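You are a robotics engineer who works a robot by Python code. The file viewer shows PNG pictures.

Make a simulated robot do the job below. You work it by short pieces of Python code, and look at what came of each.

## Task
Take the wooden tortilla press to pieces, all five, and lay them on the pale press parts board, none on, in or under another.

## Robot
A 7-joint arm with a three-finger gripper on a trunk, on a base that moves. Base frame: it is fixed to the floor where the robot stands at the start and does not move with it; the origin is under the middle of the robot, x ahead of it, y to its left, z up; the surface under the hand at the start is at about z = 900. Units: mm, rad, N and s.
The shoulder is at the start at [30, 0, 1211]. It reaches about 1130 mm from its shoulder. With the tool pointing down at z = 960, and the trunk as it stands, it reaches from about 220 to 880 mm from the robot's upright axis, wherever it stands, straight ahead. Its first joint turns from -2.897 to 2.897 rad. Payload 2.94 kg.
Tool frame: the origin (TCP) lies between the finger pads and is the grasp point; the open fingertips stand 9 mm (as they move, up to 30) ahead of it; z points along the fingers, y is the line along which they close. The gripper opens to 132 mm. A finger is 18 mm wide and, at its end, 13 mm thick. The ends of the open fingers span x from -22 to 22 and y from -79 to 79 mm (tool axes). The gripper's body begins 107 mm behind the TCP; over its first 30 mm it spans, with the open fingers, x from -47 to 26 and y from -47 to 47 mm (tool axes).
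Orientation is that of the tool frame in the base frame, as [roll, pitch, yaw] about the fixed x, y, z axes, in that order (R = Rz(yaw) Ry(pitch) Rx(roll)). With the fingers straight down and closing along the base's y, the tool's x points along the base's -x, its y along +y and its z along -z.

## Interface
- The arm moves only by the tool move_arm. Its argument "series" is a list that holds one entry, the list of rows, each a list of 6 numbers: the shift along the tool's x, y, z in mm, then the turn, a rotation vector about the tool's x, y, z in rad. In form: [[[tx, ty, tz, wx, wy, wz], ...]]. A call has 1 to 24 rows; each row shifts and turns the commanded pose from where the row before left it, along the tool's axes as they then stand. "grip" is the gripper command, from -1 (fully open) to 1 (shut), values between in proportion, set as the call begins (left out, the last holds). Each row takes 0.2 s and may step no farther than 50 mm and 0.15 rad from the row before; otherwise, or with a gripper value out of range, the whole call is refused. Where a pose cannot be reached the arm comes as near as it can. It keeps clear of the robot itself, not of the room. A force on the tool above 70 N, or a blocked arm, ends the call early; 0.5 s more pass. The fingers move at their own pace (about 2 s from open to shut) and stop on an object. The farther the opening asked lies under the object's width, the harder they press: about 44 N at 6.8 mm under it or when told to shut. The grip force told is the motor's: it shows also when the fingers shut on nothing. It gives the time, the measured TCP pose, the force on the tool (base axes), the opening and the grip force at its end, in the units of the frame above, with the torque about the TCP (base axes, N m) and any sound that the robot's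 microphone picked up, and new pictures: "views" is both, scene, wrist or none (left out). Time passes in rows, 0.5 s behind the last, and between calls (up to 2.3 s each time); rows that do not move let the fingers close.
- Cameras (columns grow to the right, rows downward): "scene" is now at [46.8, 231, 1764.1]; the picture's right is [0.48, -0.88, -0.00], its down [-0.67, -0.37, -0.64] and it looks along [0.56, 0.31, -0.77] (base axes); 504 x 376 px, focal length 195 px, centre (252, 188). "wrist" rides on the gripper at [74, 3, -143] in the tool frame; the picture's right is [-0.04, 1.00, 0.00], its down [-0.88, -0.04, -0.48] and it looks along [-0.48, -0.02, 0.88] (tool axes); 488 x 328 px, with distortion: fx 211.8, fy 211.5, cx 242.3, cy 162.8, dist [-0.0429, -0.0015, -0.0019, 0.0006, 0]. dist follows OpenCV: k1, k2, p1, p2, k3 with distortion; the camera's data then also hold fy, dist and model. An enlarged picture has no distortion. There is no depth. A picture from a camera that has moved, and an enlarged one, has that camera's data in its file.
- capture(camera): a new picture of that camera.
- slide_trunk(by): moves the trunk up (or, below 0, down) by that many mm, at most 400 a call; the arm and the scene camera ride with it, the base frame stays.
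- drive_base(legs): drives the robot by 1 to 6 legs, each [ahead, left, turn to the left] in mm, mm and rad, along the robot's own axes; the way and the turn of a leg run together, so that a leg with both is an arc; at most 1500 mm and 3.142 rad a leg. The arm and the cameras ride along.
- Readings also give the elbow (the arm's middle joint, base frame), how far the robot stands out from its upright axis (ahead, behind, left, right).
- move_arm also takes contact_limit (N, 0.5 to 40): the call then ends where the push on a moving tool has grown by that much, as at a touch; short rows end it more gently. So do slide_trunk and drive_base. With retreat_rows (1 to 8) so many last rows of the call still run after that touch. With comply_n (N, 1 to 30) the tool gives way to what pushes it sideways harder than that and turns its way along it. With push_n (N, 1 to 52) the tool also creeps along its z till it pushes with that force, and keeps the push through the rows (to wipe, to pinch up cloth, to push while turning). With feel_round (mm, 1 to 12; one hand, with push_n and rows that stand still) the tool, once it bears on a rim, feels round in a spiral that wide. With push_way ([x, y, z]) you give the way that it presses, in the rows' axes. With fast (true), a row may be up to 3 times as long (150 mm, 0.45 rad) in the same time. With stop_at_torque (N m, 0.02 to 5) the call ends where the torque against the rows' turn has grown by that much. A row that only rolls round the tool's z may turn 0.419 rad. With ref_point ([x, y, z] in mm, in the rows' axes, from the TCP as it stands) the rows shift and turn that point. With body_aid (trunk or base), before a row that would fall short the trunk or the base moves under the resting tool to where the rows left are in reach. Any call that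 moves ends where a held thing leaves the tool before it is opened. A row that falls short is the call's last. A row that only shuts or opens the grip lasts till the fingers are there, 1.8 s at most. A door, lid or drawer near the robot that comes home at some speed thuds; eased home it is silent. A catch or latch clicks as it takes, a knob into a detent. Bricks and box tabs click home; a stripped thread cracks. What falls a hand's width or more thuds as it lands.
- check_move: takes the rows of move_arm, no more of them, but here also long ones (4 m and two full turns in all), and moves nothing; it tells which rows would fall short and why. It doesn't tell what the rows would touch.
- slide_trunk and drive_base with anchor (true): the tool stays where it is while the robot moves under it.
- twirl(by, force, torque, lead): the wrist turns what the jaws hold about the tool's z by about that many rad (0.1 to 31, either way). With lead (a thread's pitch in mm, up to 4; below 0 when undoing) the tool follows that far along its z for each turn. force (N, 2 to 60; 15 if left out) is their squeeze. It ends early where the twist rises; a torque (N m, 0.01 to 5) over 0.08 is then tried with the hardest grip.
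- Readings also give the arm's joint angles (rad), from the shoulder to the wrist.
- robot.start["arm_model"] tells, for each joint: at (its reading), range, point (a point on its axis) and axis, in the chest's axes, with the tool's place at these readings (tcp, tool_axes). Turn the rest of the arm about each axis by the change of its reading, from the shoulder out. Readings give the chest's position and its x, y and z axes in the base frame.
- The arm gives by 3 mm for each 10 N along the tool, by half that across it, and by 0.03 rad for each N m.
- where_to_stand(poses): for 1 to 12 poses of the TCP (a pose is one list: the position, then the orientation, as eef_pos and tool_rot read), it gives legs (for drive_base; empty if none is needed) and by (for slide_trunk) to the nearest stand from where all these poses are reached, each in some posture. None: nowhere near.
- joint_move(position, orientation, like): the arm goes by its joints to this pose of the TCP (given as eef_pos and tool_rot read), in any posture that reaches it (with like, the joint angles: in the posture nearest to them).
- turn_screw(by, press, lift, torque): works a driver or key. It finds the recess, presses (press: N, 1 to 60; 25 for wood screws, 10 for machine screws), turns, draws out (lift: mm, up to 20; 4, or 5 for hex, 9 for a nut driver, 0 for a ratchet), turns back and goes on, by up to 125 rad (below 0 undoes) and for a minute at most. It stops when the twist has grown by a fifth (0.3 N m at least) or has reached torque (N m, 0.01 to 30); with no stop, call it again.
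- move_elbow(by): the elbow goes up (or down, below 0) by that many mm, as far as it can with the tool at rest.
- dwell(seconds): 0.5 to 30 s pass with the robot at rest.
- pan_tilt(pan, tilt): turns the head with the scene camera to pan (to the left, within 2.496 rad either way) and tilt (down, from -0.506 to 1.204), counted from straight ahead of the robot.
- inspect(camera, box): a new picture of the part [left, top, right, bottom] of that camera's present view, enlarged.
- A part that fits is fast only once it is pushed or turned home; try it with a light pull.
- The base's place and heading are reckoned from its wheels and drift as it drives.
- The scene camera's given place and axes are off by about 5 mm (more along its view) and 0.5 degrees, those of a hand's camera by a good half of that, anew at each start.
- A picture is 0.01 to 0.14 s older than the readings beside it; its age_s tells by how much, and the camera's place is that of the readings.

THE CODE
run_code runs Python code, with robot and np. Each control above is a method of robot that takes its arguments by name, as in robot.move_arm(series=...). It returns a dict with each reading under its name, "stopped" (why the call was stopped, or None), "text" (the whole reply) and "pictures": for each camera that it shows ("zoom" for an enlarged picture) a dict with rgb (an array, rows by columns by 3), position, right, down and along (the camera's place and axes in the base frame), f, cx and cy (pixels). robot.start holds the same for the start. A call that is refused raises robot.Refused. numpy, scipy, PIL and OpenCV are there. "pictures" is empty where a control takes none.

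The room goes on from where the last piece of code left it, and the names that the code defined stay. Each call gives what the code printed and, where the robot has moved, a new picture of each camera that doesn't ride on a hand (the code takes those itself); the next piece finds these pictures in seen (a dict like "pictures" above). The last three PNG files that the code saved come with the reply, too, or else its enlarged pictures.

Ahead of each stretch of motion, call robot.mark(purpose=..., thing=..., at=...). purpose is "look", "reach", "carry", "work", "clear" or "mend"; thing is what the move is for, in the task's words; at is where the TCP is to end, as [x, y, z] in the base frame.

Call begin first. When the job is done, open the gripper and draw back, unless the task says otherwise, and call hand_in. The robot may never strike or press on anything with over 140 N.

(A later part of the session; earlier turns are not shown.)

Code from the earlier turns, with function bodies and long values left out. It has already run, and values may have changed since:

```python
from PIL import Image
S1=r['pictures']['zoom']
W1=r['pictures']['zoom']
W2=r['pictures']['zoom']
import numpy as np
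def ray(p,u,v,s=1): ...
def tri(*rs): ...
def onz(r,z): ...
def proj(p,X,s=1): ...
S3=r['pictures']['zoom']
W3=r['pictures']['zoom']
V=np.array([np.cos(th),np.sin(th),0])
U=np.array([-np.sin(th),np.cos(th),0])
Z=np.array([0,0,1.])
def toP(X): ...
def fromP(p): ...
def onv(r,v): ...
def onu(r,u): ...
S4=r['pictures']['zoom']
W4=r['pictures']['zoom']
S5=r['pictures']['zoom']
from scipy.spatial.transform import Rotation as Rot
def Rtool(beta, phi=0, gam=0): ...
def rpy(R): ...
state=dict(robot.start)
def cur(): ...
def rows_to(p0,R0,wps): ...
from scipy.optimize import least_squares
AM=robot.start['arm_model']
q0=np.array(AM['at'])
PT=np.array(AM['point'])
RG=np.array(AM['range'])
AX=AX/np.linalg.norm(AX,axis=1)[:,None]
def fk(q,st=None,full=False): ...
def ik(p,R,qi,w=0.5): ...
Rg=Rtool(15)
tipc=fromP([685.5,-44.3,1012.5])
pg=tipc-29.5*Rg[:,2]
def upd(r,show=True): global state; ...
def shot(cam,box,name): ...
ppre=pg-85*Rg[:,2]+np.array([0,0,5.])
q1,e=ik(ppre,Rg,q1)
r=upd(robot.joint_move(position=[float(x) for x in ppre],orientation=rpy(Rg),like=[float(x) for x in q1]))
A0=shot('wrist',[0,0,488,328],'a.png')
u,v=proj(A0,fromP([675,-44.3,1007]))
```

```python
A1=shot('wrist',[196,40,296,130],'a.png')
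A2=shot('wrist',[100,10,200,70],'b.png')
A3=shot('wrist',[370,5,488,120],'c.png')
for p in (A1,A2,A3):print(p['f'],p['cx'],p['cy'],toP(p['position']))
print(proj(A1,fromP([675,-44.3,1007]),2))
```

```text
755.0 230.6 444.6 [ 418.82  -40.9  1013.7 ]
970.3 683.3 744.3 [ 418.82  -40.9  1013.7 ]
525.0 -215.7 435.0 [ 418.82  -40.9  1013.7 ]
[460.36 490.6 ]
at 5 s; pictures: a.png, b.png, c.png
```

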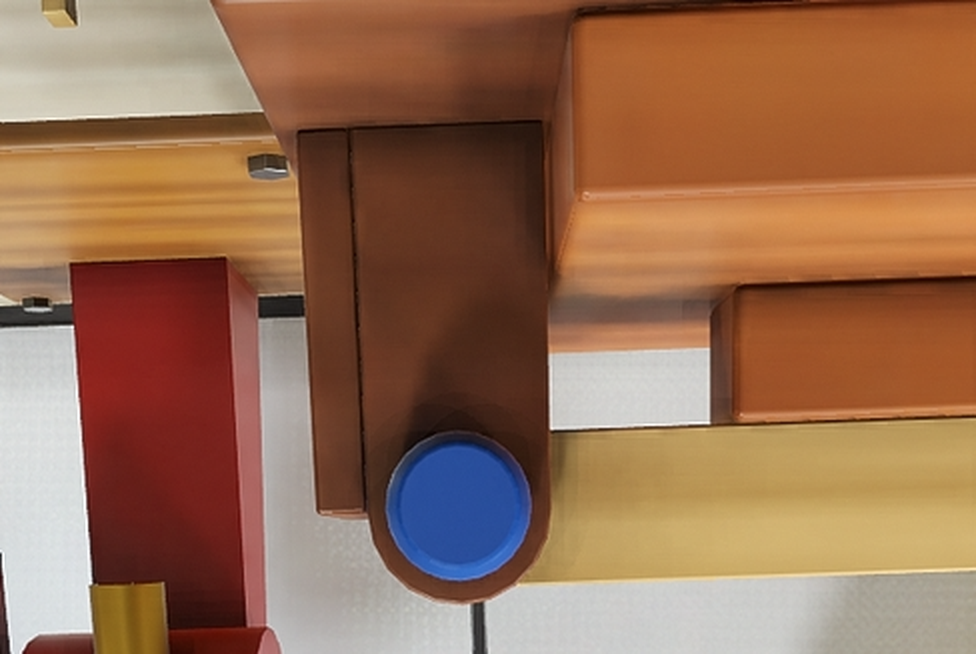

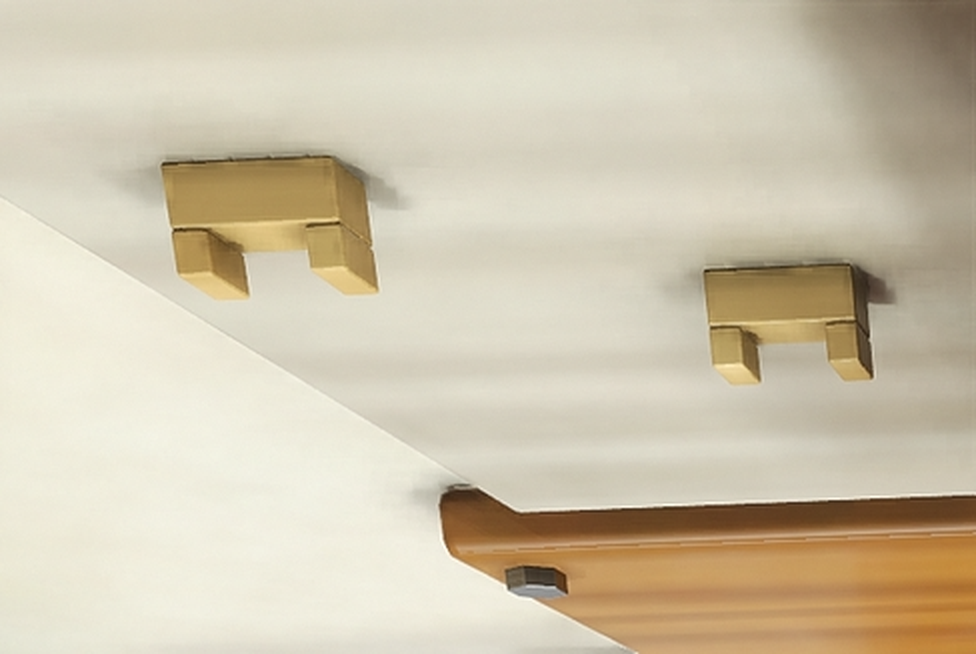

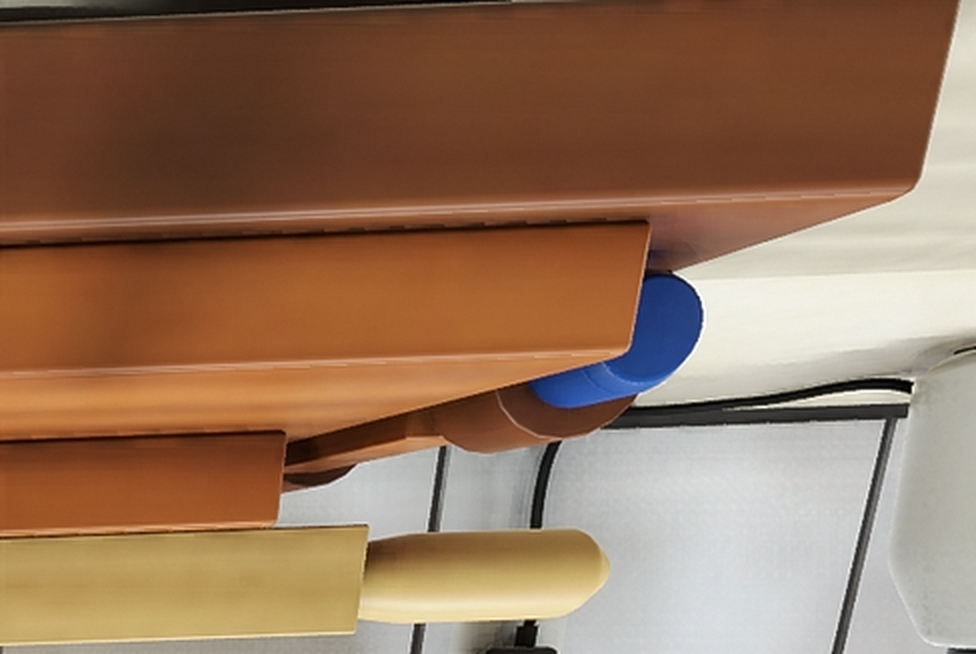

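```python
obs={
'pinR':[(S1,760,393),(S5,331,524),(W2,635,213),(A1,459,508)],
'pinL':[(S4,459,582),(W4,512,147),(A3,657,327)],
'stopTop':[(S5,477,459),(W2,551,310),(A1,317,514)],
'stopBot':[(S5,376,662),(W2,500,216),(A1,298,131)],
'baseFLtop':[(S1,110,492),(W3,427,129),(A3,918,187)],
'plateFLtop':[(S4,571,657),(W4,368,69),(A3,631,349)],
'plateFLbot':[(S4,564,732),(W4,228,55),(A3,650,222)],
'plateFRtop':[(S1,695,522),(W1,285,265),(A1,581,197)],
'leverTopF':[(S4,594,93),(W3,531,567),(A3,355,633)],
'leverBotF':[(S4,577,195),(W3,437,536),(A3,367,526)],
'ridgeFLtop':[(S4,724,226),(W3,311,567),(A3,277,525)],
'ridgeFLbot':[(S4,718,310),(W3,246,544),(A3,285,432)],
'ridgeFRtop':[(S1,617,331),(A1,736,420)],
'tip':[(S4,157,52),(W3,850,475),(A3,607,570)],
'rest2FRbot':[(S3,772,456),(W2,97,248),(A2,162,162)],
'rest2FLbot':[(S3,717,450),(W2,160,222),(A2,331,156)],
'rest1FRbot':[(S5,668,734),(W2,300,294),(A2,704,268)],
'rest1FLbot':[(S5,546,722),(W2,364,270),(A2,851,263)],
}
def iswrist(p): return p['position'][2]<1600
def corr(p,x):
    d=x[:6] if iswrist(p) else x[6:12]
    C=np.column_stack([p['right'],p['down'],p['along']])
    Uu,_,Vt=np.linalg.svd(C);C=Uu@Vt
    C2=C@Rot.from_rotvec(d[3:]*1e-3).as_matrix()
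    return {**p,'position':np.array(p['position'])+C@d[:3],'right':C2[:,0],'down':C2[:,1],'along':C2[:,2]}
def bundle(obs):
    names=list(obs);X0=np.array([tri(*[ray(p,u,v,2) for p,u,v in obs[n]])[0] for n in names])
    def f(x):
        res=[x[:3]/2.5,x[3:6]/4,x[6:9]/5,x[9:12]/7]
        X=x[12:].reshape(-1,3)
        for n,Xi in zip(names,X):
            for p,u,v in obs[n]:
                o,d=ray(corr(p,x),u,v,2);res.append(np.cross(Xi-o,d)/0.7)
        return np.concatenate(res)
    s=least_squares(f,np.r_[np.zeros(12),X0.ravel()],loss='soft_l1')
    X=s.x[12:].reshape(-1,3);print('cal',s.x[:12])
    for n,Xi in zip(names,X):print(n,toP(Xi),tri(*[ray(corr(p,s.x),u,v,2) for p,u,v in obs[n]])[1])
    return s.x[:12],dict(zip(names,X))
cal,PX=bundle(obs)
def cr(p,u,v): return ray(corr(p,cal),u,v,2)
vf=toP(PX['pinR'])[0]
print('head width',toP(onv(cr(A1,387,506),vf+3)),toP(onv(cr(A1,531,506),vf+3)))
vl=toP(PX['stopTop'])[0]
print('lug',toP(onv(cr(A1,369,510),vl)),toP(onv(cr(A1,550,508),vl)),toP(onv(cr(A1,460,603),vl)))
v2=toP(PX['rest2FRbot'])[0]
for uv in((172,229),(208,228),(307,225),(340,224),(178,273),(213,272),(311,266),(344,266)):print('rest2',toP(onv(cr(A2,*uv),v2)))
```

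```text
cal [ 0.56  0.76 -0.49  1.26  0.34 -7.58  1.52  1.34  1.17  2.93  0.01  1.04]
pinR [ 673.24  -44.25 1010.18] [0.8, 0.4, 0.5, 0.2]
pinL [653.57 177.58 962.75] [0.1, 0.3, 0.4]
stopTop [ 689.23  -68.9  1010.13] [0.1, 0.5, 0.6]
stopBot [689.82 -69.51 948.59] [0.2, 0.2, 0.1]
baseFLtop [633.27 201.02 945.17] [0.6, 0.8, 0.4]
plateFLtop [637.21 158.76 969.85] [0.3, 0.4, 0.2]
plateFLbot [636.84 157.96 948.44] [0.1, 0.1, 0.2]
plateFRtop [636.56 -26.3  971.1 ] [0.6, 0.4, 0.3]
leverTopF [ 709.07  165.18 1023.25] [0.0, 0.1, 0.1]
leverBotF [709.36 165.38 996.07] [0.2, 0.6, 0.5]
ridgeFLtop [707.38 140.5  994.67] [0.6, 0.6, 0.5]
ridgeFLbot [707.01 139.45 972.37] [0.2, 0.0, 0.2]
ridgeFRtop [707.29   6.   995.55] [0.1, 0.1]
tip [ 719.06  236.63 1009.19] [1.7, 2.2, 1.1]
rest2FRbot [ 670.5  -181.3   911.61] [0.4, 0.2, 0.4]
rest2FLbot [ 669.84 -160.35  911.9 ] [1.1, 0.6, 0.5]
rest1FRbot [ 707.58 -130.83  912.  ] [0.6, 0.2, 0.4]
rest1FLbot [ 707.15 -110.37  912.13] [0.1, 0.2, 0.1]
head width [ 676.24  -56.42 1009.34] [ 676.24  -32.56 1010.09]
lug [ 689.23  -60.39 1009.67] [ 689.23  -28.88 1010.31] [ 689.23  -45.03 1026.08]
rest2 [ 670.5  -180.84  918.68]
rest2 [ 670.5  -176.58  918.73]
rest2 [ 670.5  -164.89  918.84]
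rest2 [ 670.5  -161.    918.88]
rest2 [ 670.5  -180.92  923.28]
rest2 [ 670.5  -176.77  923.33]
rest2 [ 670.5  -165.09  923.12]
rest2 [ 670.5  -161.2   923.26]
at 5 s; pictures: none, as the robot has not moved
```

```python
from scipy.spatial.transform import Slerp
from scipy.interpolate import PchipInterpolator
def path(wps,n,ease=True,start=None):
    p0,R0=start or cur()
    P=np.array([p0]+[w[0] for w in wps]);Rs=Rot.from_matrix([R0]+[w[1] for w in wps])
    d=[np.linalg.norm(P[i+1]-P[i])+150*(Rs[i].inv()*Rs[i+1]).magnitude()+1e-6 for i in range(len(wps))]
    s=np.r_[0,np.cumsum(d)];s/=s[-1]
    f=PchipInterpolator(s,np.array([toP(p) for p in P]));sl=Slerp(s,Rs)
    t=np.arange(1,n+1)/n
    if ease: t=0.35*t+0.65*(3*t**2-2*t**3)
    t=np.clip(t,0,1)
    return [(fromP(f(x)),sl(x).as_matrix()) for x in t]
def go(wps,n,ease=True,hold=0,check=True,**kw):
    p0,R0=cur();rows=rows_to(p0,R0,path(wps,n,ease))+[[0.]*6]*hold
    a=np.array(rows);assert np.linalg.norm(a[:,:3],axis=1).max()<=50 and np.linalg.norm(a[:,3:],axis=1).max()<=.15,(np.linalg.norm(a[:,:3],axis=1).max(),np.linalg.norm(a[:,3:],axis=1).max())
    if check:
        t=robot.check_move(series=[rows])['text']
        assert 'every row is in reach' in t,t
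    return upd(robot.move_arm(series=[rows],**kw))
def G(o): return float(np.clip(1-2*o/132,-1,1))
tipc=fromP([683.8,-44.4,1015.3]);pg=tipc-29.5*Rg[:,2]
robot.mark(purpose='reach',thing="the lever's pin",at=[float(x) for x in pg])
r=go([(pg-14*V,Rg)],8,grip=G(42))
print(toP(pg-14*V))
B1=shot('wrist',[170,70,320,180],'a.png')
B2=shot('scene',[298,186,350,236],'b.png')
```

```text
t 6.7 stopped None P [ 640.16  -43.11 1023.1 ] F(P) [0.38 1.03 0.5 ] T [0.04, -0.01, 0.02] open 42.4 gf 0.1 q [-0.258, -0.038, 1.206, 1.737, -0.108, -1.075, 0.028]
{"joints allow a turn about the tool's z of": [2.967, -2.967]}
[ 641.31  -44.4  1022.94]
at 7 s; pictures: scene, a.png, b.png
```

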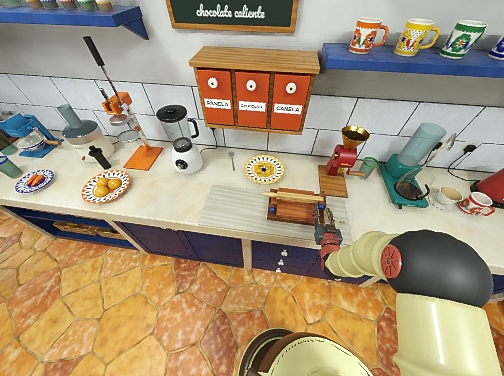

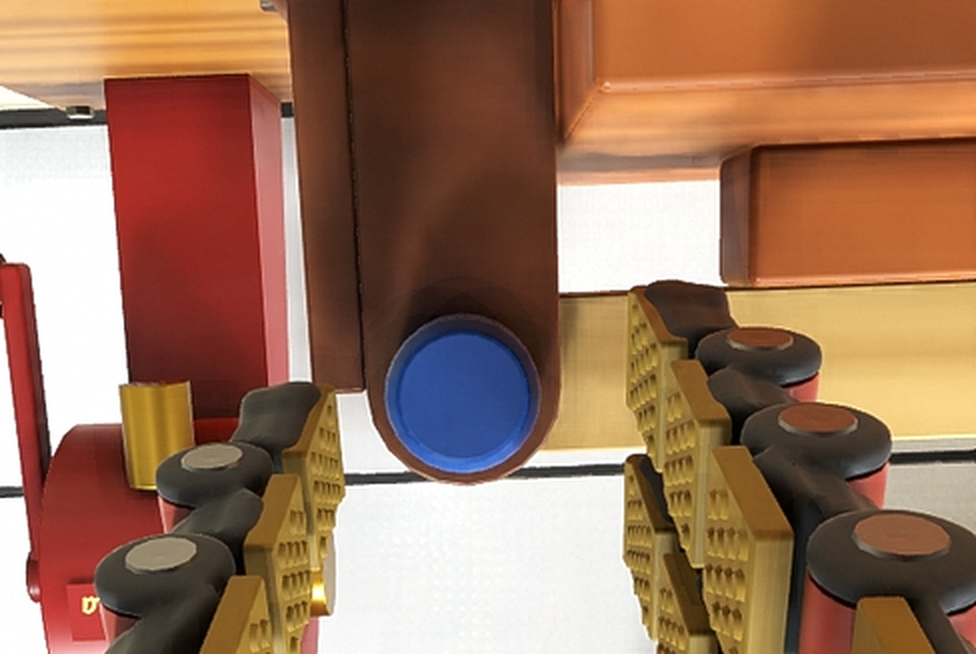

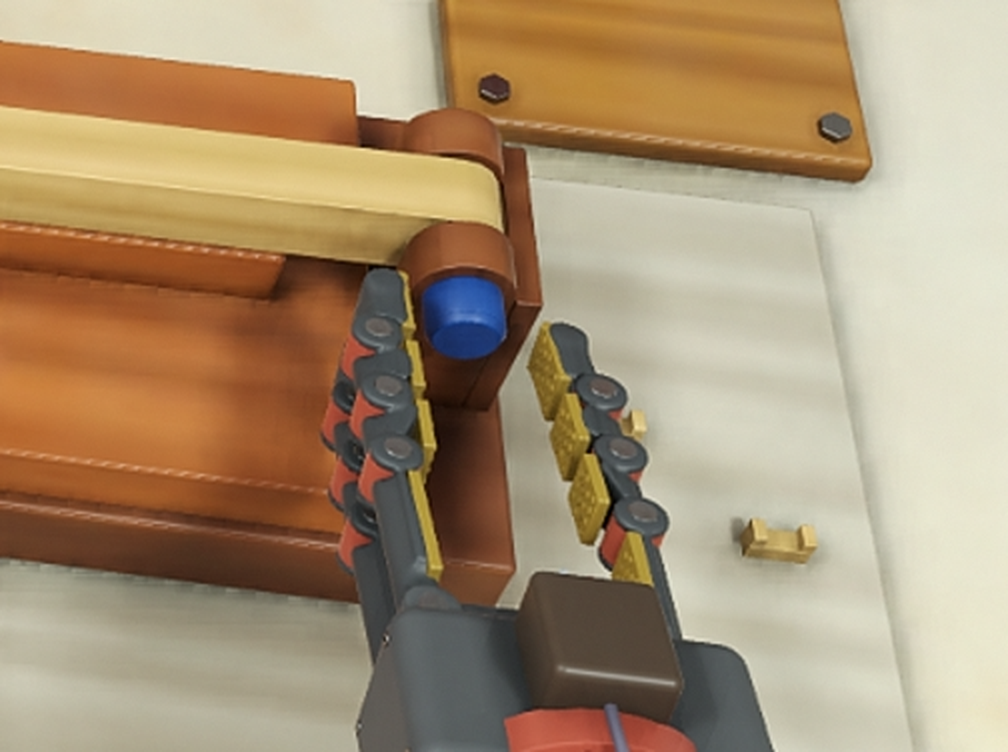

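```python
p,R=cur()
def toT(X): p,R=cur();return R.T@(X-p)
for k,a,b in(('single upper',(346,495),(548,322)),('single lower',(334,391),(528,362)),('two upper',(623,555),(406,272)),('pin face',(462,402),(465,333)),('stop',(311,391),(542,305))):
    X,e=tri(cr(B1,*a),cr(B2,*b));print(k,toP(X),toT(X),e)
def ontool(r,i,val):
    p,R=cur();o,d=r;o=R.T@(o-p);d=R.T@d;return o+d*(val-o[i])/d[i]
for uv,x in(((334,391),9),((346,495),-9),((629,292),22),((627,400),4),((625,462),-4),((623,555),-22)):
    print(uv,ontool(cr(B1,*uv),0,x),ontool(cr(B1,*uv),2,29))
print(toP(onv(cr(B1,462,402),673.2)),toP(tri(cr(B1,462,402),cr(A1,459,508),cr(W2,635,213))[0]))
```

```text
single upper [ 672.32  -63.77 1024.29] [ -9.57 -20.65  30.72] [1.3, 1.3]
single lower [ 668.6   -63.23 1007.56] [  7.55 -20.12  31.51] [0.3, 0.3]
two upper [ 676.08  -19.69 1035.87] [-21.72  23.43  31.32] [0.4, 0.4]
pin face [ 674.62  -44.16 1010.44] [ 3.2  -1.05 36.56] [0.1, 0.1]
stop [ 689.65  -69.33 1009.37] [  0.29 -26.22  51.35] [0.1, 0.1]
(334, 391) [  9.   -19.29  27.9 ] [  8.58 -19.44  29.  ]
(346, 495) [ -9.   -19.28  30.3 ] [ -8.38 -19.11  29.  ]
(629, 292) [22.   23.5  28.81] [21.94 23.52 29.  ]
(627, 400) [ 4.   24.09 33.26] [ 5.68 23.61 29.  ]
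(625, 462) [-4.   23.45 28.32] [-4.31 23.53 29.  ]
(623, 555) [-22.    23.92  32.1 ] [-20.31  23.57  29.  ]
[ 673.2   -43.98 1010.24] [ 672.85  -44.17 1010.16]
at 7 s; pictures: none, as the robot has not moved
```

```python
p,R=cur()
r=go([(p+15.3*V-3*U,R)],3,contact_limit=4)
if not r['stopped']:
    r=upd(robot.move_arm(series=[[[0]*6]],grip=G(16)))
    B3=shot('wrist',[170,70,320,180],'a.png')
    B4=shot('scene',[298,186,350,236],'b.png')
```

```text
t 7.9 stopped None P [ 654.22  -47.47 1022.9 ] F(P) [1.03 0.47 0.2 ] T [-0.01, 0.02, -0.01] open 42.4 gf 0.1 q [-0.253, -0.012, 1.194, 1.702, -0.115, -1.052, 0.031]
{"joints allow a turn about the tool's z of": [2.967, -2.967]}
t 9.5 stopped None P [ 654.33  -47.19 1022.3 ] F(P) [ 0.73 -0.91  0.4 ] T [-0.01, 0.0, -0.01] open 23.9 gf 41.2 q [-0.253, -0.012, 1.197, 1.702, -0.117, -1.061, 0.031]
{'mean force': [-0.18, -0.16, 0.01], "joints allow a turn about the tool's z of": [2.967, -2.967]}
at 10 s; pictures: scene, a.png, b.png
```

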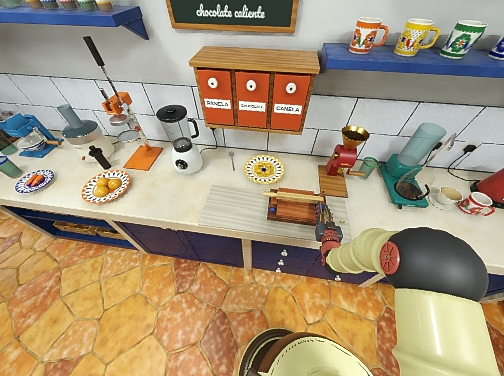

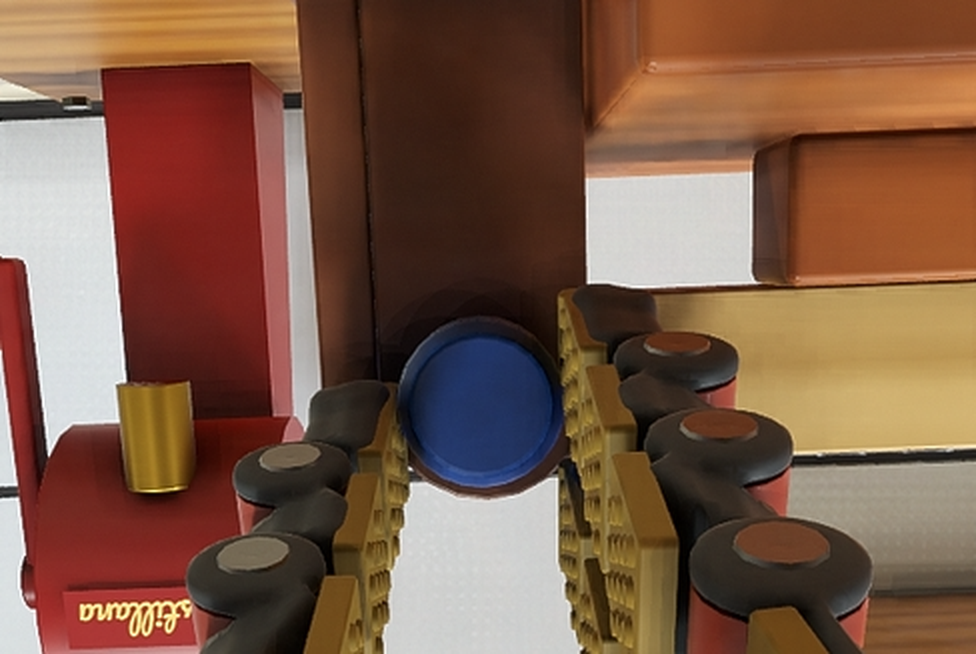

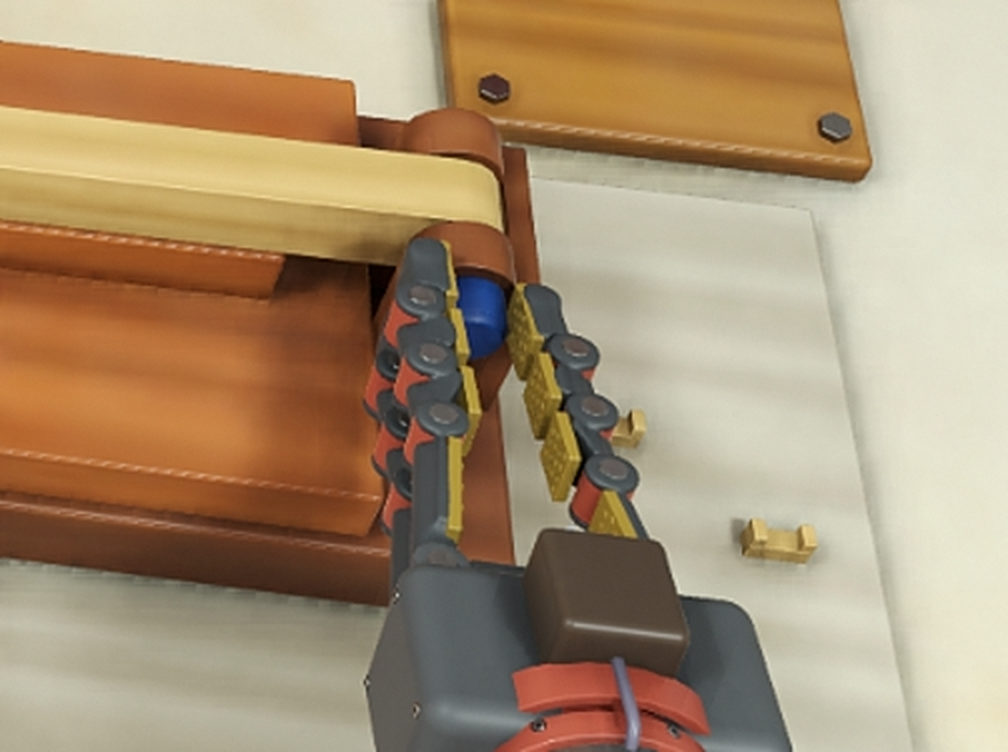

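```python
p,R=cur();pgR=p.copy();RgR=R.copy()
robot.mark(purpose='work',thing="the lever's pin",at=[float(x) for x in p-85*V])
r=go([(p-45*V,R)],6,ease=False,contact_limit=14)
B3=shot('wrist',[170,70,320,180],'a.png')
B4=shot('scene',[298,186,350,236],'b.png')
```

```text
t 11.8 stopped None P [ 608.33  -46.98 1022.5 ] F(P) [ 0.02 -0.22  0.7 ] T [-0.01, 0.05, 0.01] open 23.9 gf 42.1 q [-0.239, -0.087, 1.23, 1.808, -0.127, -1.126, 0.026]
{"joints allow a turn about the tool's z of": [2.967, -2.967]}
at 12 s; pictures: scene, a.png, b.png
```

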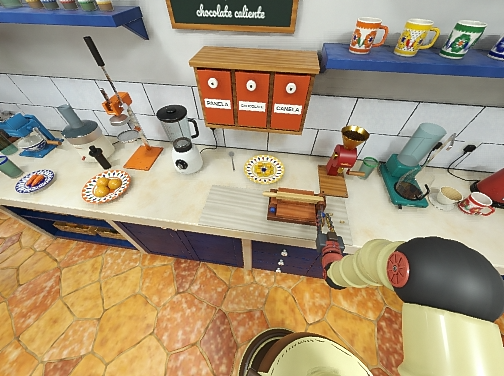

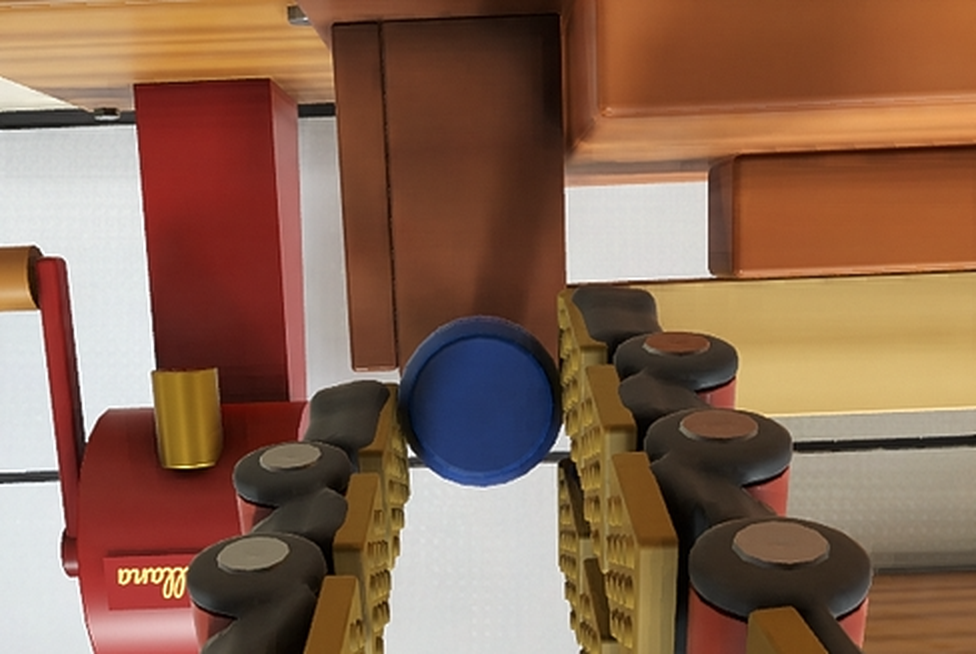

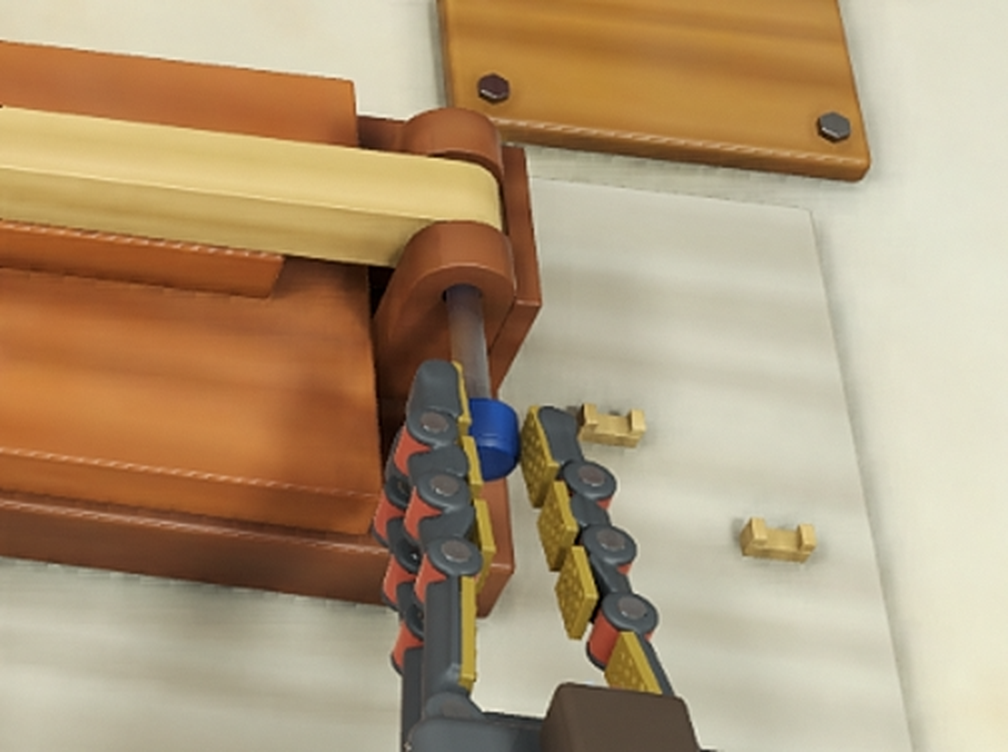

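```python
# pin in tool frame (head's back centre and axis)
hbR=RgR.T@(fromP([689.3,-44.2,1010.1])-pgR);axR=RgR.T@V;print(hbR,axR)
Rl=Rot.from_rotvec(U*np.radians(6)).as_matrix()@RgR
print(toP(Rl@axR))
hb_t=fromP([621,-170.9,923.8+5.8])
pl=hb_t-Rl@hbR
print('lay TCP',toP(pl),'lowest finger corner',toP(pl+Rl@[22,12,30.5]),'cam',toP(pl+Rl@[100,0,-125]),'body',toP(pl+Rl@[26,0,-107]))
p,R=cur()
a=pgR-80*V
wps=[(a,RgR),(a-6*V-22*U-2*Z,RgR),(fromP([toP(pl)[0]-10,toP(pl)[1]+28,toP(pl)[2]+58]),Rl),(pl+16*Z,Rl)]
for x,Rx in path(wps,18):print(toP(x+Rx@hbR).round(),end=' ')
robot.mark(purpose='carry',thing="the lever's pin",at=[float(x) for x in pl])
r=go(wps,18)
C1=shot('wrist',[170,70,320,180],'a.png')
C2=shot('scene',[315,200,367,250],'b.png')
```

```text
[ 2.73  2.95 36.94] [-0.26 -0.    0.97]
[ 0.99 -0.   -0.1 ]
lay TCP [ 587.5  -173.89  945.39] lowest finger corner [ 608.08 -161.85  913.93] cam [ 434.96 -173.98  896.83] body [ 478.28 -173.99  959.46]
[ 636.  -44. 1010.] [ 627.  -44. 1010.] [ 617.  -44. 1010.] [ 610.  -44. 1010.] [ 605.  -52. 1009.] [ 603.  -67. 1008.] [ 603.  -80. 1006.] [ 604.  -92. 1003.] [ 605. -105. 1001.] [ 607. -117.  998.] [ 609. -129.  994.] [ 610. -139.  990.] [ 612. -147.  985.] [ 614. -154.  977.] [ 616. -160.  968.] [ 618. -165.  959.] [ 620. -169.  951.] [ 621. -171.  946.] t 15.9 stopped None P [ 589.84 -174.19  960.6 ] F(P) [ 0.41 -0.05  0.6 ] T [-0.02, 0.07, 0.0] open 23.9 gf 42.4 q [0.134, 0.07, 1.218, 1.698, -0.529, -1.072, 0.086]
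{"joints allow a turn about the tool's z of": [2.967, -3.142]}
at 16 s; pictures: scene, a.png, b.png
```

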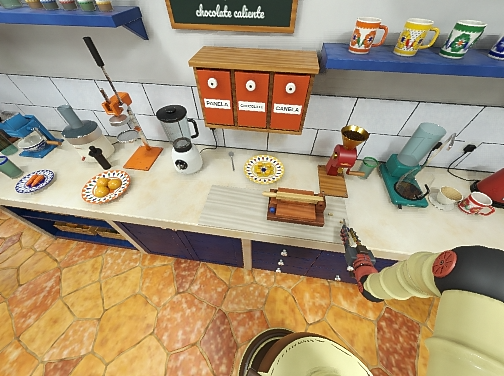

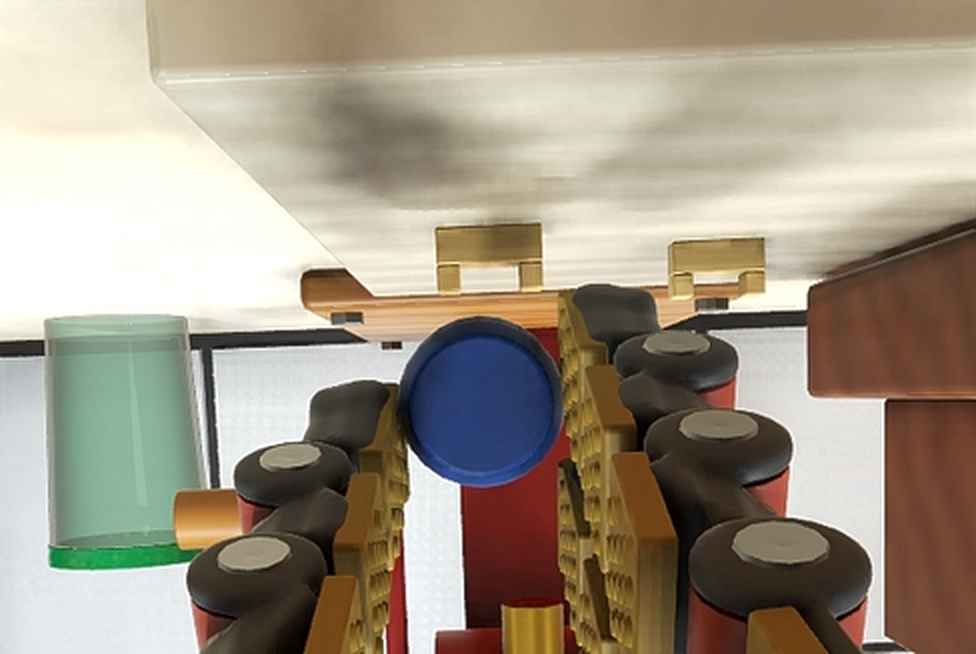

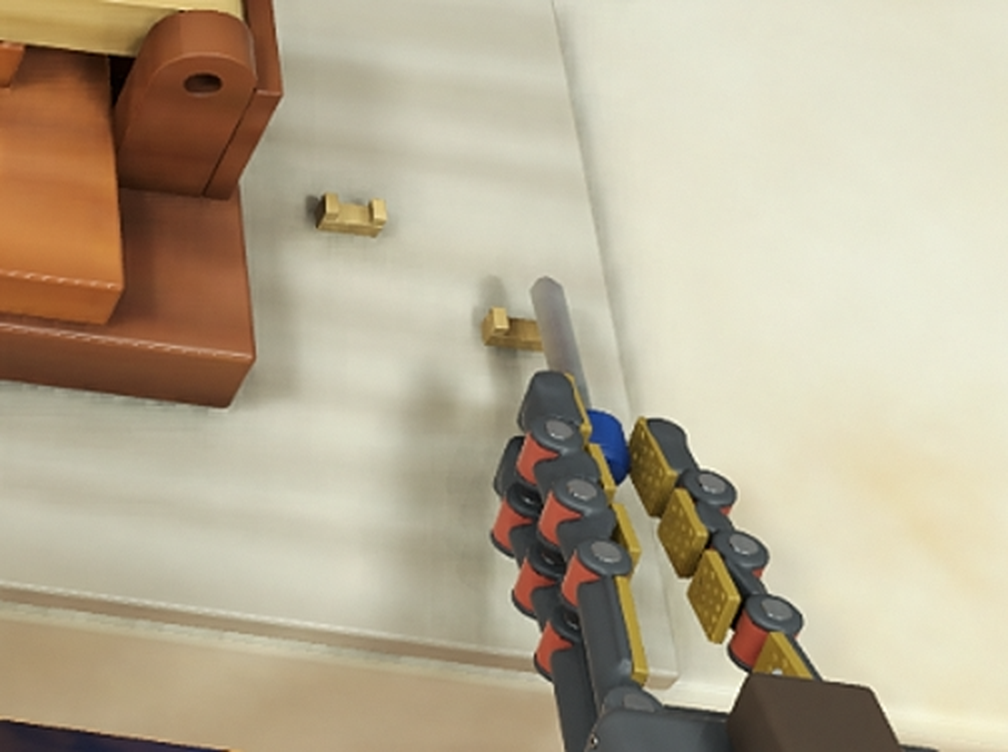

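```python
p,R=cur();hb=p+R@hbR;ax=R@axR
print('hb',toP(hb),toP(ax))
for uv in((436,228),(542,223),(459,264),(519,262),(460,293),(520,291)):print(toP(onv(cr(C1,*uv),670.3)))
print('head face',toP(onv(cr(C1,481,404),toP(hb)[0]-16)))
o,d=cr(C2,544,279)
X,e=tri((o,d),(hb,ax));print('tip',toP(X),e,(X-hb)@ax)
print('tip by u',toP(onu((o,d),toP(hb)[1])))
print('rest post in scene',toP(onz(cr(C2,499,313),923.3)))
print('board edge',toP(onz(cr(C1,160,78),911.8)),toP(onv(cr(C1,160,78),560)),toP(onv(cr(C1,900,45),560)))
```

```text
hb [ 623.3  -171.13  944.74] [ 0.99  0.   -0.11]
[ 670.3  -178.97  912.83]
[ 670.3  -158.95  912.64]
[ 670.3  -174.87  919.64]
[ 670.3  -163.5   919.68]
[ 670.3  -174.87  925.04]
[ 670.3  -163.47  925.07]
head face [ 607.3  -171.14  945.57]
tip [ 680.05 -171.26  938.76] [0.3, 0.3] 57.06406834639789
tip by u [ 679.5  -171.13  939.71]
rest post in scene [ 675.11 -161.88  923.3 ]
board edge [ 557.89 -201.65  911.8 ] [ 560.   -202.17  911.27] [ 560.   -127.65  910.92]
at 16 s; pictures: none, as the robot has not moved
```

```python
p,R=cur()
r=go([(p+6*V+2*U-7*Z,R),(p+6.5*V+2*U-15.5*Z,R)],4,contact_limit=2.5)
C3=shot('wrist',[170,70,320,180],'a.png')
C4=shot('scene',[315,200,367,250],'b.png')
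```

```text
t 17.1 stopped None P [ 595.14 -172.85  945.8 ] F(P) [0.29 1.92 0.7 ] T [0.07, -0.07, 0.15] open 23.9 gf 42.4 q [0.127, 0.115, 1.23, 1.653, -0.522, -1.086, 0.077]
{"joints allow a turn about the tool's z of": [2.967, -3.142]}
at 17 s; pictures: scene, a.png, b.png
```

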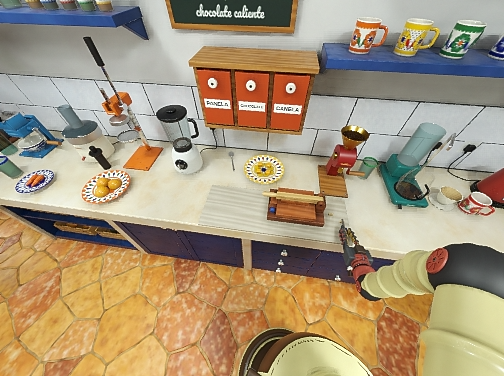

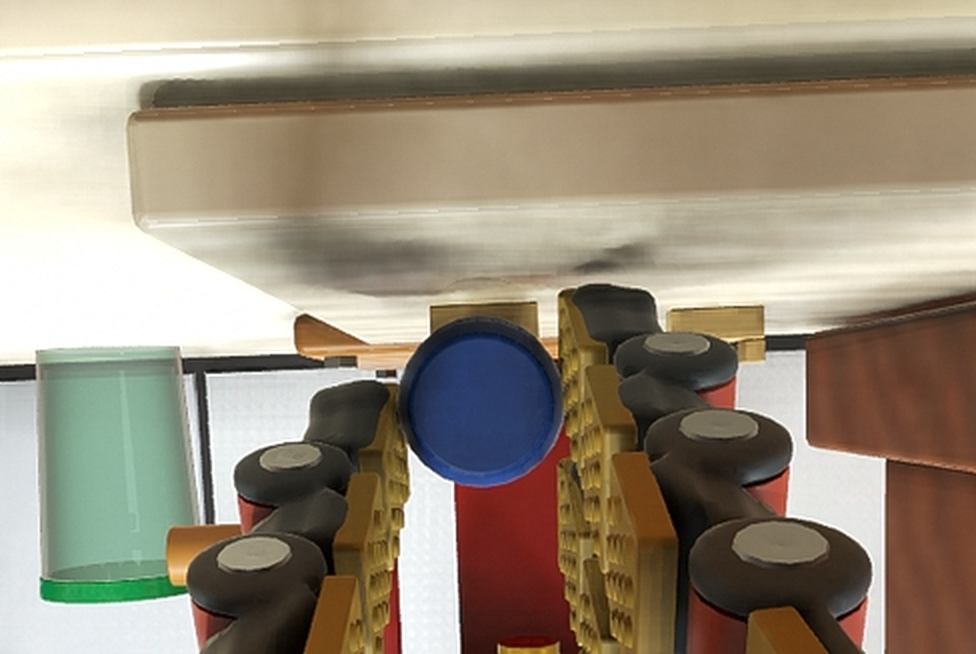

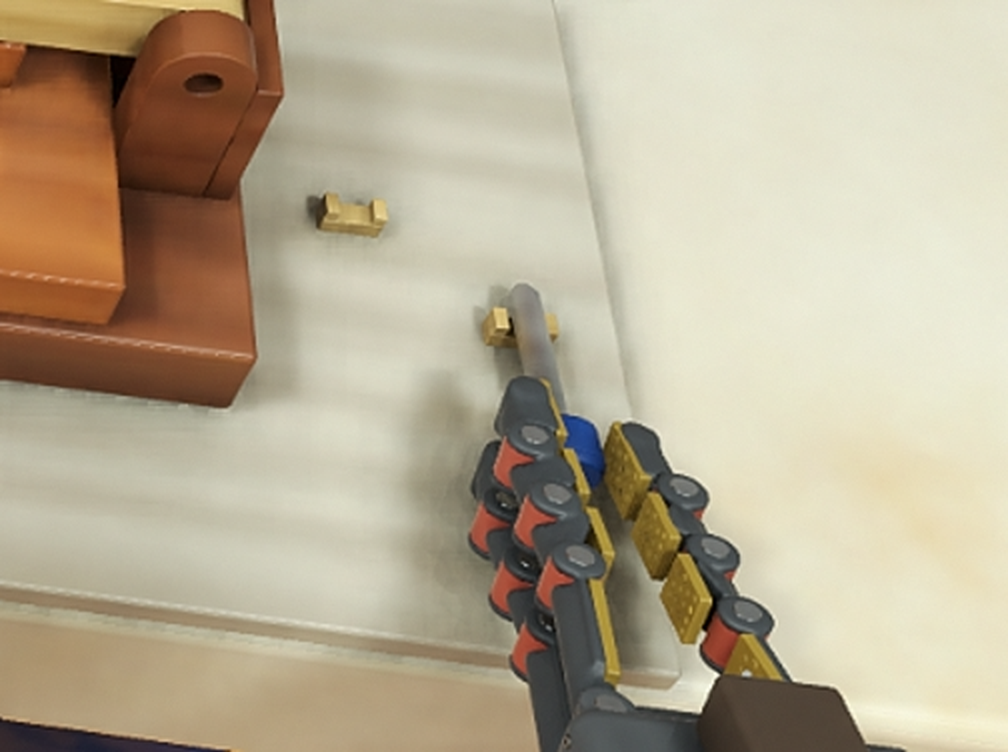

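```python
p,R=cur()
tgt=p-35*V+85*Z+20*U
robot.mark(purpose='clear',thing="the lever's pin",at=[float(x) for x in tgt])
r=upd(robot.move_arm(series=[[[0]*6]],grip=G(38)))
p,R=cur()
r=go([(p-18*V+12*Z,R),(p-32*V+45*Z+4*U,R),(tgt,R)],7,grip=G(50))
C4=shot('scene',[300,195,367,250],'b.png')
Rv=Rtool(90,0,-90);print(toP(Rv[:,0]),toP(Rv[:,1]))
qn=np.array(state['joint angles'])
plev=fromP([721,76,1023.5-20+30.5])
for pre in (plev+70*Z-20*V,plev+100*Z-30*V):
  q1,e=ik(pre,Rv,np.array([-.48,.5,.3,1.3,0,1,-1.4]));print(q1,e)
  for s in np.linspace(0,1,11):
    p,R=fk(qn+(q1-qn)*s)
    print(round(s,1),'tips',toP(p+R@[22,38,30]).round(),toP(p+R@[9,-38,30]).round(),'cam',toP(p+R@[100,0,-130]).round())
```

```text
t 18.1 stopped None P [ 595.39 -172.73  946.2 ] F(P) [-0.35 -0.08 -0.9 ] T [-0.01, -0.04, 0.0] open 38.5 gf 0.1 q [0.12, 0.112, 1.232, 1.656, -0.504, -1.084, 0.075]
{'mean force': [-0.24, 0.24, 0.13], "joints allow a turn about the tool's z of": [2.967, -3.142]}
t 20.0 stopped None P [ 560.91 -152.69 1030.1 ] F(P) [-1.02 -0.16 -0.3 ] T [-0.02, 0.01, 0.03] open 50.7 gf 0.0 q [0.115, -0.14, 1.143, 1.909, -0.524, -1.007, 0.122]
{"joints allow a turn about the tool's z of": [2.967, -3.316]}
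[-0. -1. -0.] [-1.  0. -0.]
[-0.48  0.51  0.28  1.28 -0.    1.06 -1.44] 0.0001828130617764891
0.0 tips [ 578. -115. 1003.] [ 583. -192. 1015.] cam [ 401. -153.  986.]
0.1 tips [ 607. -129.  983.] [ 618. -202. 1007.] cam [ 432. -176.  996.]
0.2 tips [ 632. -138.  970.] [ 651. -205. 1003.] cam [ 464. -191. 1012.]
0.3 tips [ 653. -140.  963.] [ 681. -201. 1002.] cam [ 495. -197. 1035.]
0.4 tips [ 669. -134.  963.] [ 707. -187. 1004.] cam [ 528. -195. 1061.]
0.5 tips [ 680. -120.  968.] [ 728. -165. 1008.] cam [ 560. -185. 1089.]
0.6 tips [686. -98. 980.] [ 745. -133. 1015.] cam [ 592. -166. 1119.]
0.7 tips [688. -68. 996.] [ 755.  -93. 1024.] cam [ 623. -141. 1150.]
0.8 tips [ 685.  -31. 1017.] [ 758.  -45. 1037.] cam [ 652. -108. 1179.]
0.9 tips [ 676.   10. 1043.] [ 753.    9. 1053.] cam [ 679.  -69. 1208.]
1.0 tips [ 663.   54. 1074.] [ 739.   67. 1074.] cam [ 701.  -24. 1234.]
[-0.49  0.47  0.27  1.3  -0.    1.1  -1.44] 0.0001911473791795653
0.0 tips [ 578. -115. 1003.] [ 583. -192. 1015.] cam [ 401. -153.  986.]
0.1 tips [ 607. -130.  984.] [ 618. -202. 1009.] cam [ 432. -176.  998.]
0.2 tips [ 632. -139.  973.] [ 650. -206. 1007.] cam [ 463. -191. 1016.]
0.3 tips [ 652. -141.  969.] [ 680. -201. 1009.] cam [ 495. -198. 1041.]
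0.4 tips [ 668. -135.  972.] [ 706. -188. 1013.] cam [ 526. -195. 1070.]
0.5 tips [ 678. -121.  981.] [ 726. -165. 1021.] cam [ 558. -185. 1102.]
0.6 tips [683. -98. 995.] [ 742. -134. 1031.] cam [ 589. -166. 1135.]
0.7 tips [ 684.  -68. 1015.] [ 751.  -93. 1043.] cam [ 619. -140. 1169.]
0.8 tips [ 679.  -31. 1040.] [ 752.  -45. 1059.] cam [ 646. -107. 1202.]
0.9 tips [ 668.   10. 1070.] [ 745.    9. 1079.] cam [ 671.  -68. 1234.]
1.0 tips [ 653.   54. 1104.] [ 729.   67. 1104.] cam [ 691.  -24. 1264.]
at 20 s; pictures: scene, b.png
```

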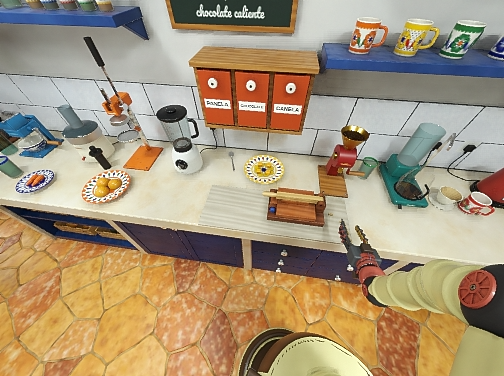

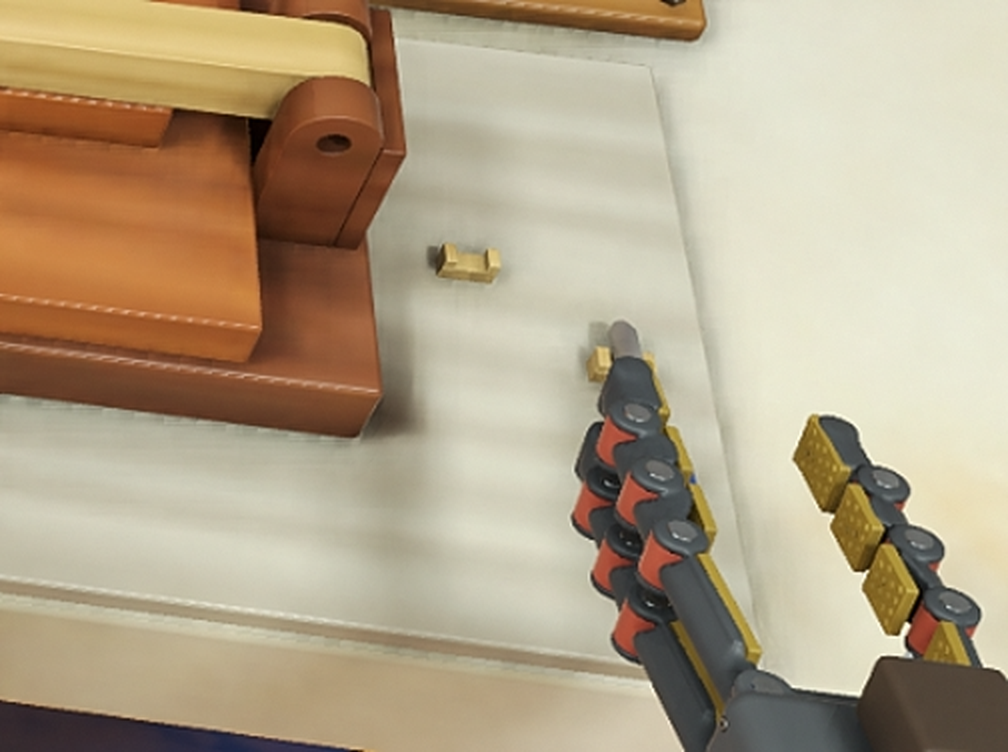

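```python
pre=plev+55*Z
q1,e=ik(pre,Rv,np.array([-.48,.4,.4,1.3,0,1,-1.4]))
p0,R0=cur();off0=p0-fk(qn)[0]
N=20;wp=[]
for i in range(1,N+1):
    t=i/N;s=0.45*t+0.55*(3*t*t-2*t**3)
    q=qn+(q1-qn)*s
    k=min(1,s/0.38);k=k*k*(3-2*k)*.5+.5*k
    q[4]=qn[4]*(1-k)
    p,R=fk(q);p=p+off0*(1-s)
    zt=p0[2]+(pre[2]-p0[2])*s+60*np.sin(np.pi*s)
    p[2]=zt
    wp.append((p,R if i<N else Rv))
    print(i,toP(p).round(),'tips',toP(p+R@[22,38,30]).round(),toP(p+R@[9,-38,30]).round(),'cam',toP(p+R@[100,0,-130]).round(),q[4:].round(2))
rows=rows_to(p0,R0,wp);a=np.array(rows);print(np.linalg.norm(a[:,:3],axis=1).max(),np.linalg.norm(a[:,3:],axis=1).max())
print(robot.check_move(series=[rows])['text'])
```

```text
1 [ 571. -158. 1037.] tips [ 590. -121. 1003.] [ 595. -196. 1019.] cam [ 413. -160.  994.] [-0.5  -0.95  0.08]
2 [ 584. -165. 1045.] tips [ 602. -130. 1009.] [ 607. -205. 1028.] cam [ 424. -169. 1009.] [-0.46 -0.88  0.03]
3 [ 599. -174. 1055.] tips [ 615. -142. 1016.] [ 621. -215. 1039.] cam [ 437. -178. 1027.] [-0.41 -0.8  -0.04]
4 [ 614. -184. 1066.] tips [ 629. -154. 1024.] [ 635. -227. 1051.] cam [ 451. -186. 1047.] [-0.34 -0.7  -0.11]
5 [ 630. -192. 1077.] tips [ 643. -164. 1033.] [ 649. -235. 1062.] cam [ 466. -191. 1069.] [-0.25 -0.59 -0.19]
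6 [ 647. -194. 1088.] tips [ 656. -168. 1043.] [ 664. -238. 1074.] cam [ 483. -192. 1092.] [-0.15 -0.48 -0.28]
7 [ 663. -189. 1098.] tips [ 669. -164. 1052.] [ 680. -233. 1084.] cam [ 500. -188. 1115.] [-0.07 -0.35 -0.37]
8 [ 679. -175. 1107.] tips [ 680. -150. 1060.] [ 697. -218. 1092.] cam [ 518. -181. 1138.] [-0.   -0.23 -0.46]
9 [ 695. -153. 1115.] tips [ 689. -131. 1067.] [ 716. -195. 1100.] cam [ 539. -174. 1160.] [-0.   -0.09 -0.56]
10 [ 709. -129. 1120.] tips [ 696. -110. 1072.] [ 733. -169. 1105.] cam [ 561. -166. 1180.] [-0.    0.04 -0.66]
11 [ 720. -104. 1122.] tips [ 701.  -89. 1075.] [ 747. -142. 1106.] cam [ 583. -155. 1196.] [-0.    0.17 -0.76]
12 [ 728.  -79. 1122.] tips [ 703.  -69. 1076.] [ 758. -114. 1106.] cam [ 604. -143. 1210.] [-0.    0.3  -0.86]
13 [ 733.  -54. 1120.] tips [ 704.  -48. 1076.] [ 766.  -85. 1102.] cam [ 626. -129. 1219.] [-0.    0.43 -0.96]
14 [ 735.  -29. 1117.] tips [ 703.  -29. 1075.] [ 771.  -57. 1097.] cam [ 645. -114. 1225.] [-0.    0.55 -1.05]
15 [ 736.   -6. 1112.] tips [ 701.  -10. 1073.] [ 773.  -30. 1091.] cam [ 664.  -97. 1228.] [-0.    0.67 -1.13]
16 [ 734.   15. 1107.] tips [ 697.    7. 1070.] [ 772.   -5. 1083.] cam [ 680.  -80. 1229.] [-0.    0.78 -1.22]
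17 [ 731.   35. 1102.] tips [ 694.   22. 1067.] [ 770.   18. 1076.] cam [ 694.  -64. 1227.] [-0.    0.87 -1.29]
18 [ 728.   51. 1097.] tips [ 690.   35. 1064.] [ 767.   38. 1069.] cam [ 705.  -49. 1225.] [-0.    0.96 -1.35]
19 [ 724.   65. 1092.] tips [ 686.   46. 1061.] [ 763.   54. 1064.] cam [ 714.  -35. 1222.] [-0.    1.03 -1.4 ]
20 [ 721.   76. 1089.] tips [ 683.   54. 1059.] [ 759.   67. 1059.] cam [ 721.  -24. 1219.] [-0.    1.08 -1.45]
27.95853325997012 0.15458638995587365
would fall short: row 10, 11, 12, 13, 14, 15, 16, 17, 18, 19, 20 (row 10: the arm can't take that pose from this posture; short by 28.0 mm and 0.14 rad; another posture of the arm reaches the last pose; with body_aid the robot looks for a place from which the rows are in reach)
at 20 s; pictures: scene
```

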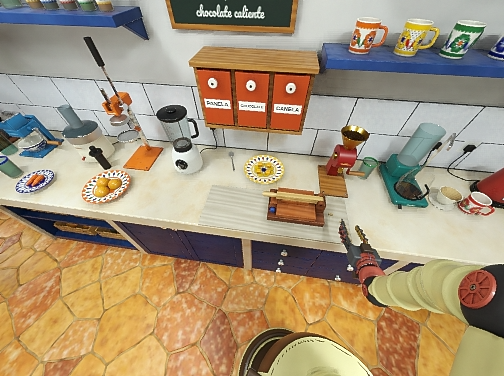

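```python
boxes=[((633,811),(-75,201),(900,948)),((637,806),(-26,160),(948,971)),((689,753),(-70,-28),(948,1027)),((707,735),(-58,238),(970,1024)),((610,690),(-183,-157),(900,937))]
def dist(X):
    x=toP(X);return min(np.linalg.norm([max(b[i][0]-x[i],0,x[i]-b[i][1]) for i in range(3)]) for b in boxes)
hp=[[22,38,30],[-22,38,30],[9,-38,30],[-9,-38,30],[100,0,-130],[22,45,-40],[9,-45,-40]]
def clear(qa,qb):
    m=[]
    for s in np.linspace(0,1,41):
        p,R=fk(qa+(qb-qa)*s);m.append(min(dist(p+R@h) for h in hp))
    return round(min(m)),int(np.argmin(m))
for tp in([721,76,1160],[680,76,1130],[660,76,1130],[680,76,1160],[660,76,1160],[640,76,1140]):
    out=[]
    for g in([-.48,.5,.3,1.3,0,1,-1.4],[-.48,.2,.7,1.1,0,1,-1.4],[-.48,0,1.1,.8,0,1,-1.4]):
        q1,e=ik(fromP(tp),Rv,np.array(g));out.append((clear(qn,q1),q1[1:4].round(2)))
    print(tp,out)
```

```text
[721, 76, 1160] [((0, 25), array([0.54, 0.22, 1.18])), ((0, 25), array([0.4 , 0.56, 0.92])), ((0, 25), array([0.3 , 0.86, 0.63]))]
[680, 76, 1130] [((0, 23), array([0.44, 0.29, 1.33])), ((0, 24), array([0.28, 0.66, 1.06])), ((0, 24), array([0.15, 1.  , 0.74]))]
[660, 76, 1130] [((2, 22), array([0.39, 0.3 , 1.4 ])), ((0, 23), array([0.22, 0.69, 1.11])), ((0, 24), array([0.08, 1.04, 0.8 ]))]
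[680, 76, 1160] [((0, 24), array([0.43, 0.26, 1.32])), ((0, 24), array([0.26, 0.63, 1.04])), ((0, 25), array([0.14, 0.97, 0.73]))]
[660, 76, 1160] [((0, 23), array([0.38, 0.28, 1.38])), ((0, 23), array([0.2 , 0.66, 1.1 ])), ((0, 24), array([0.07, 1.01, 0.78]))]
[640, 76, 1140] [((12, 22), array([0.34, 0.31, 1.45])), ((10, 22), array([0.15, 0.7 , 1.17])), ((2, 23), array([0.  , 1.07, 0.85]))]
at 20 s; pictures: none, as the robot has not moved
```

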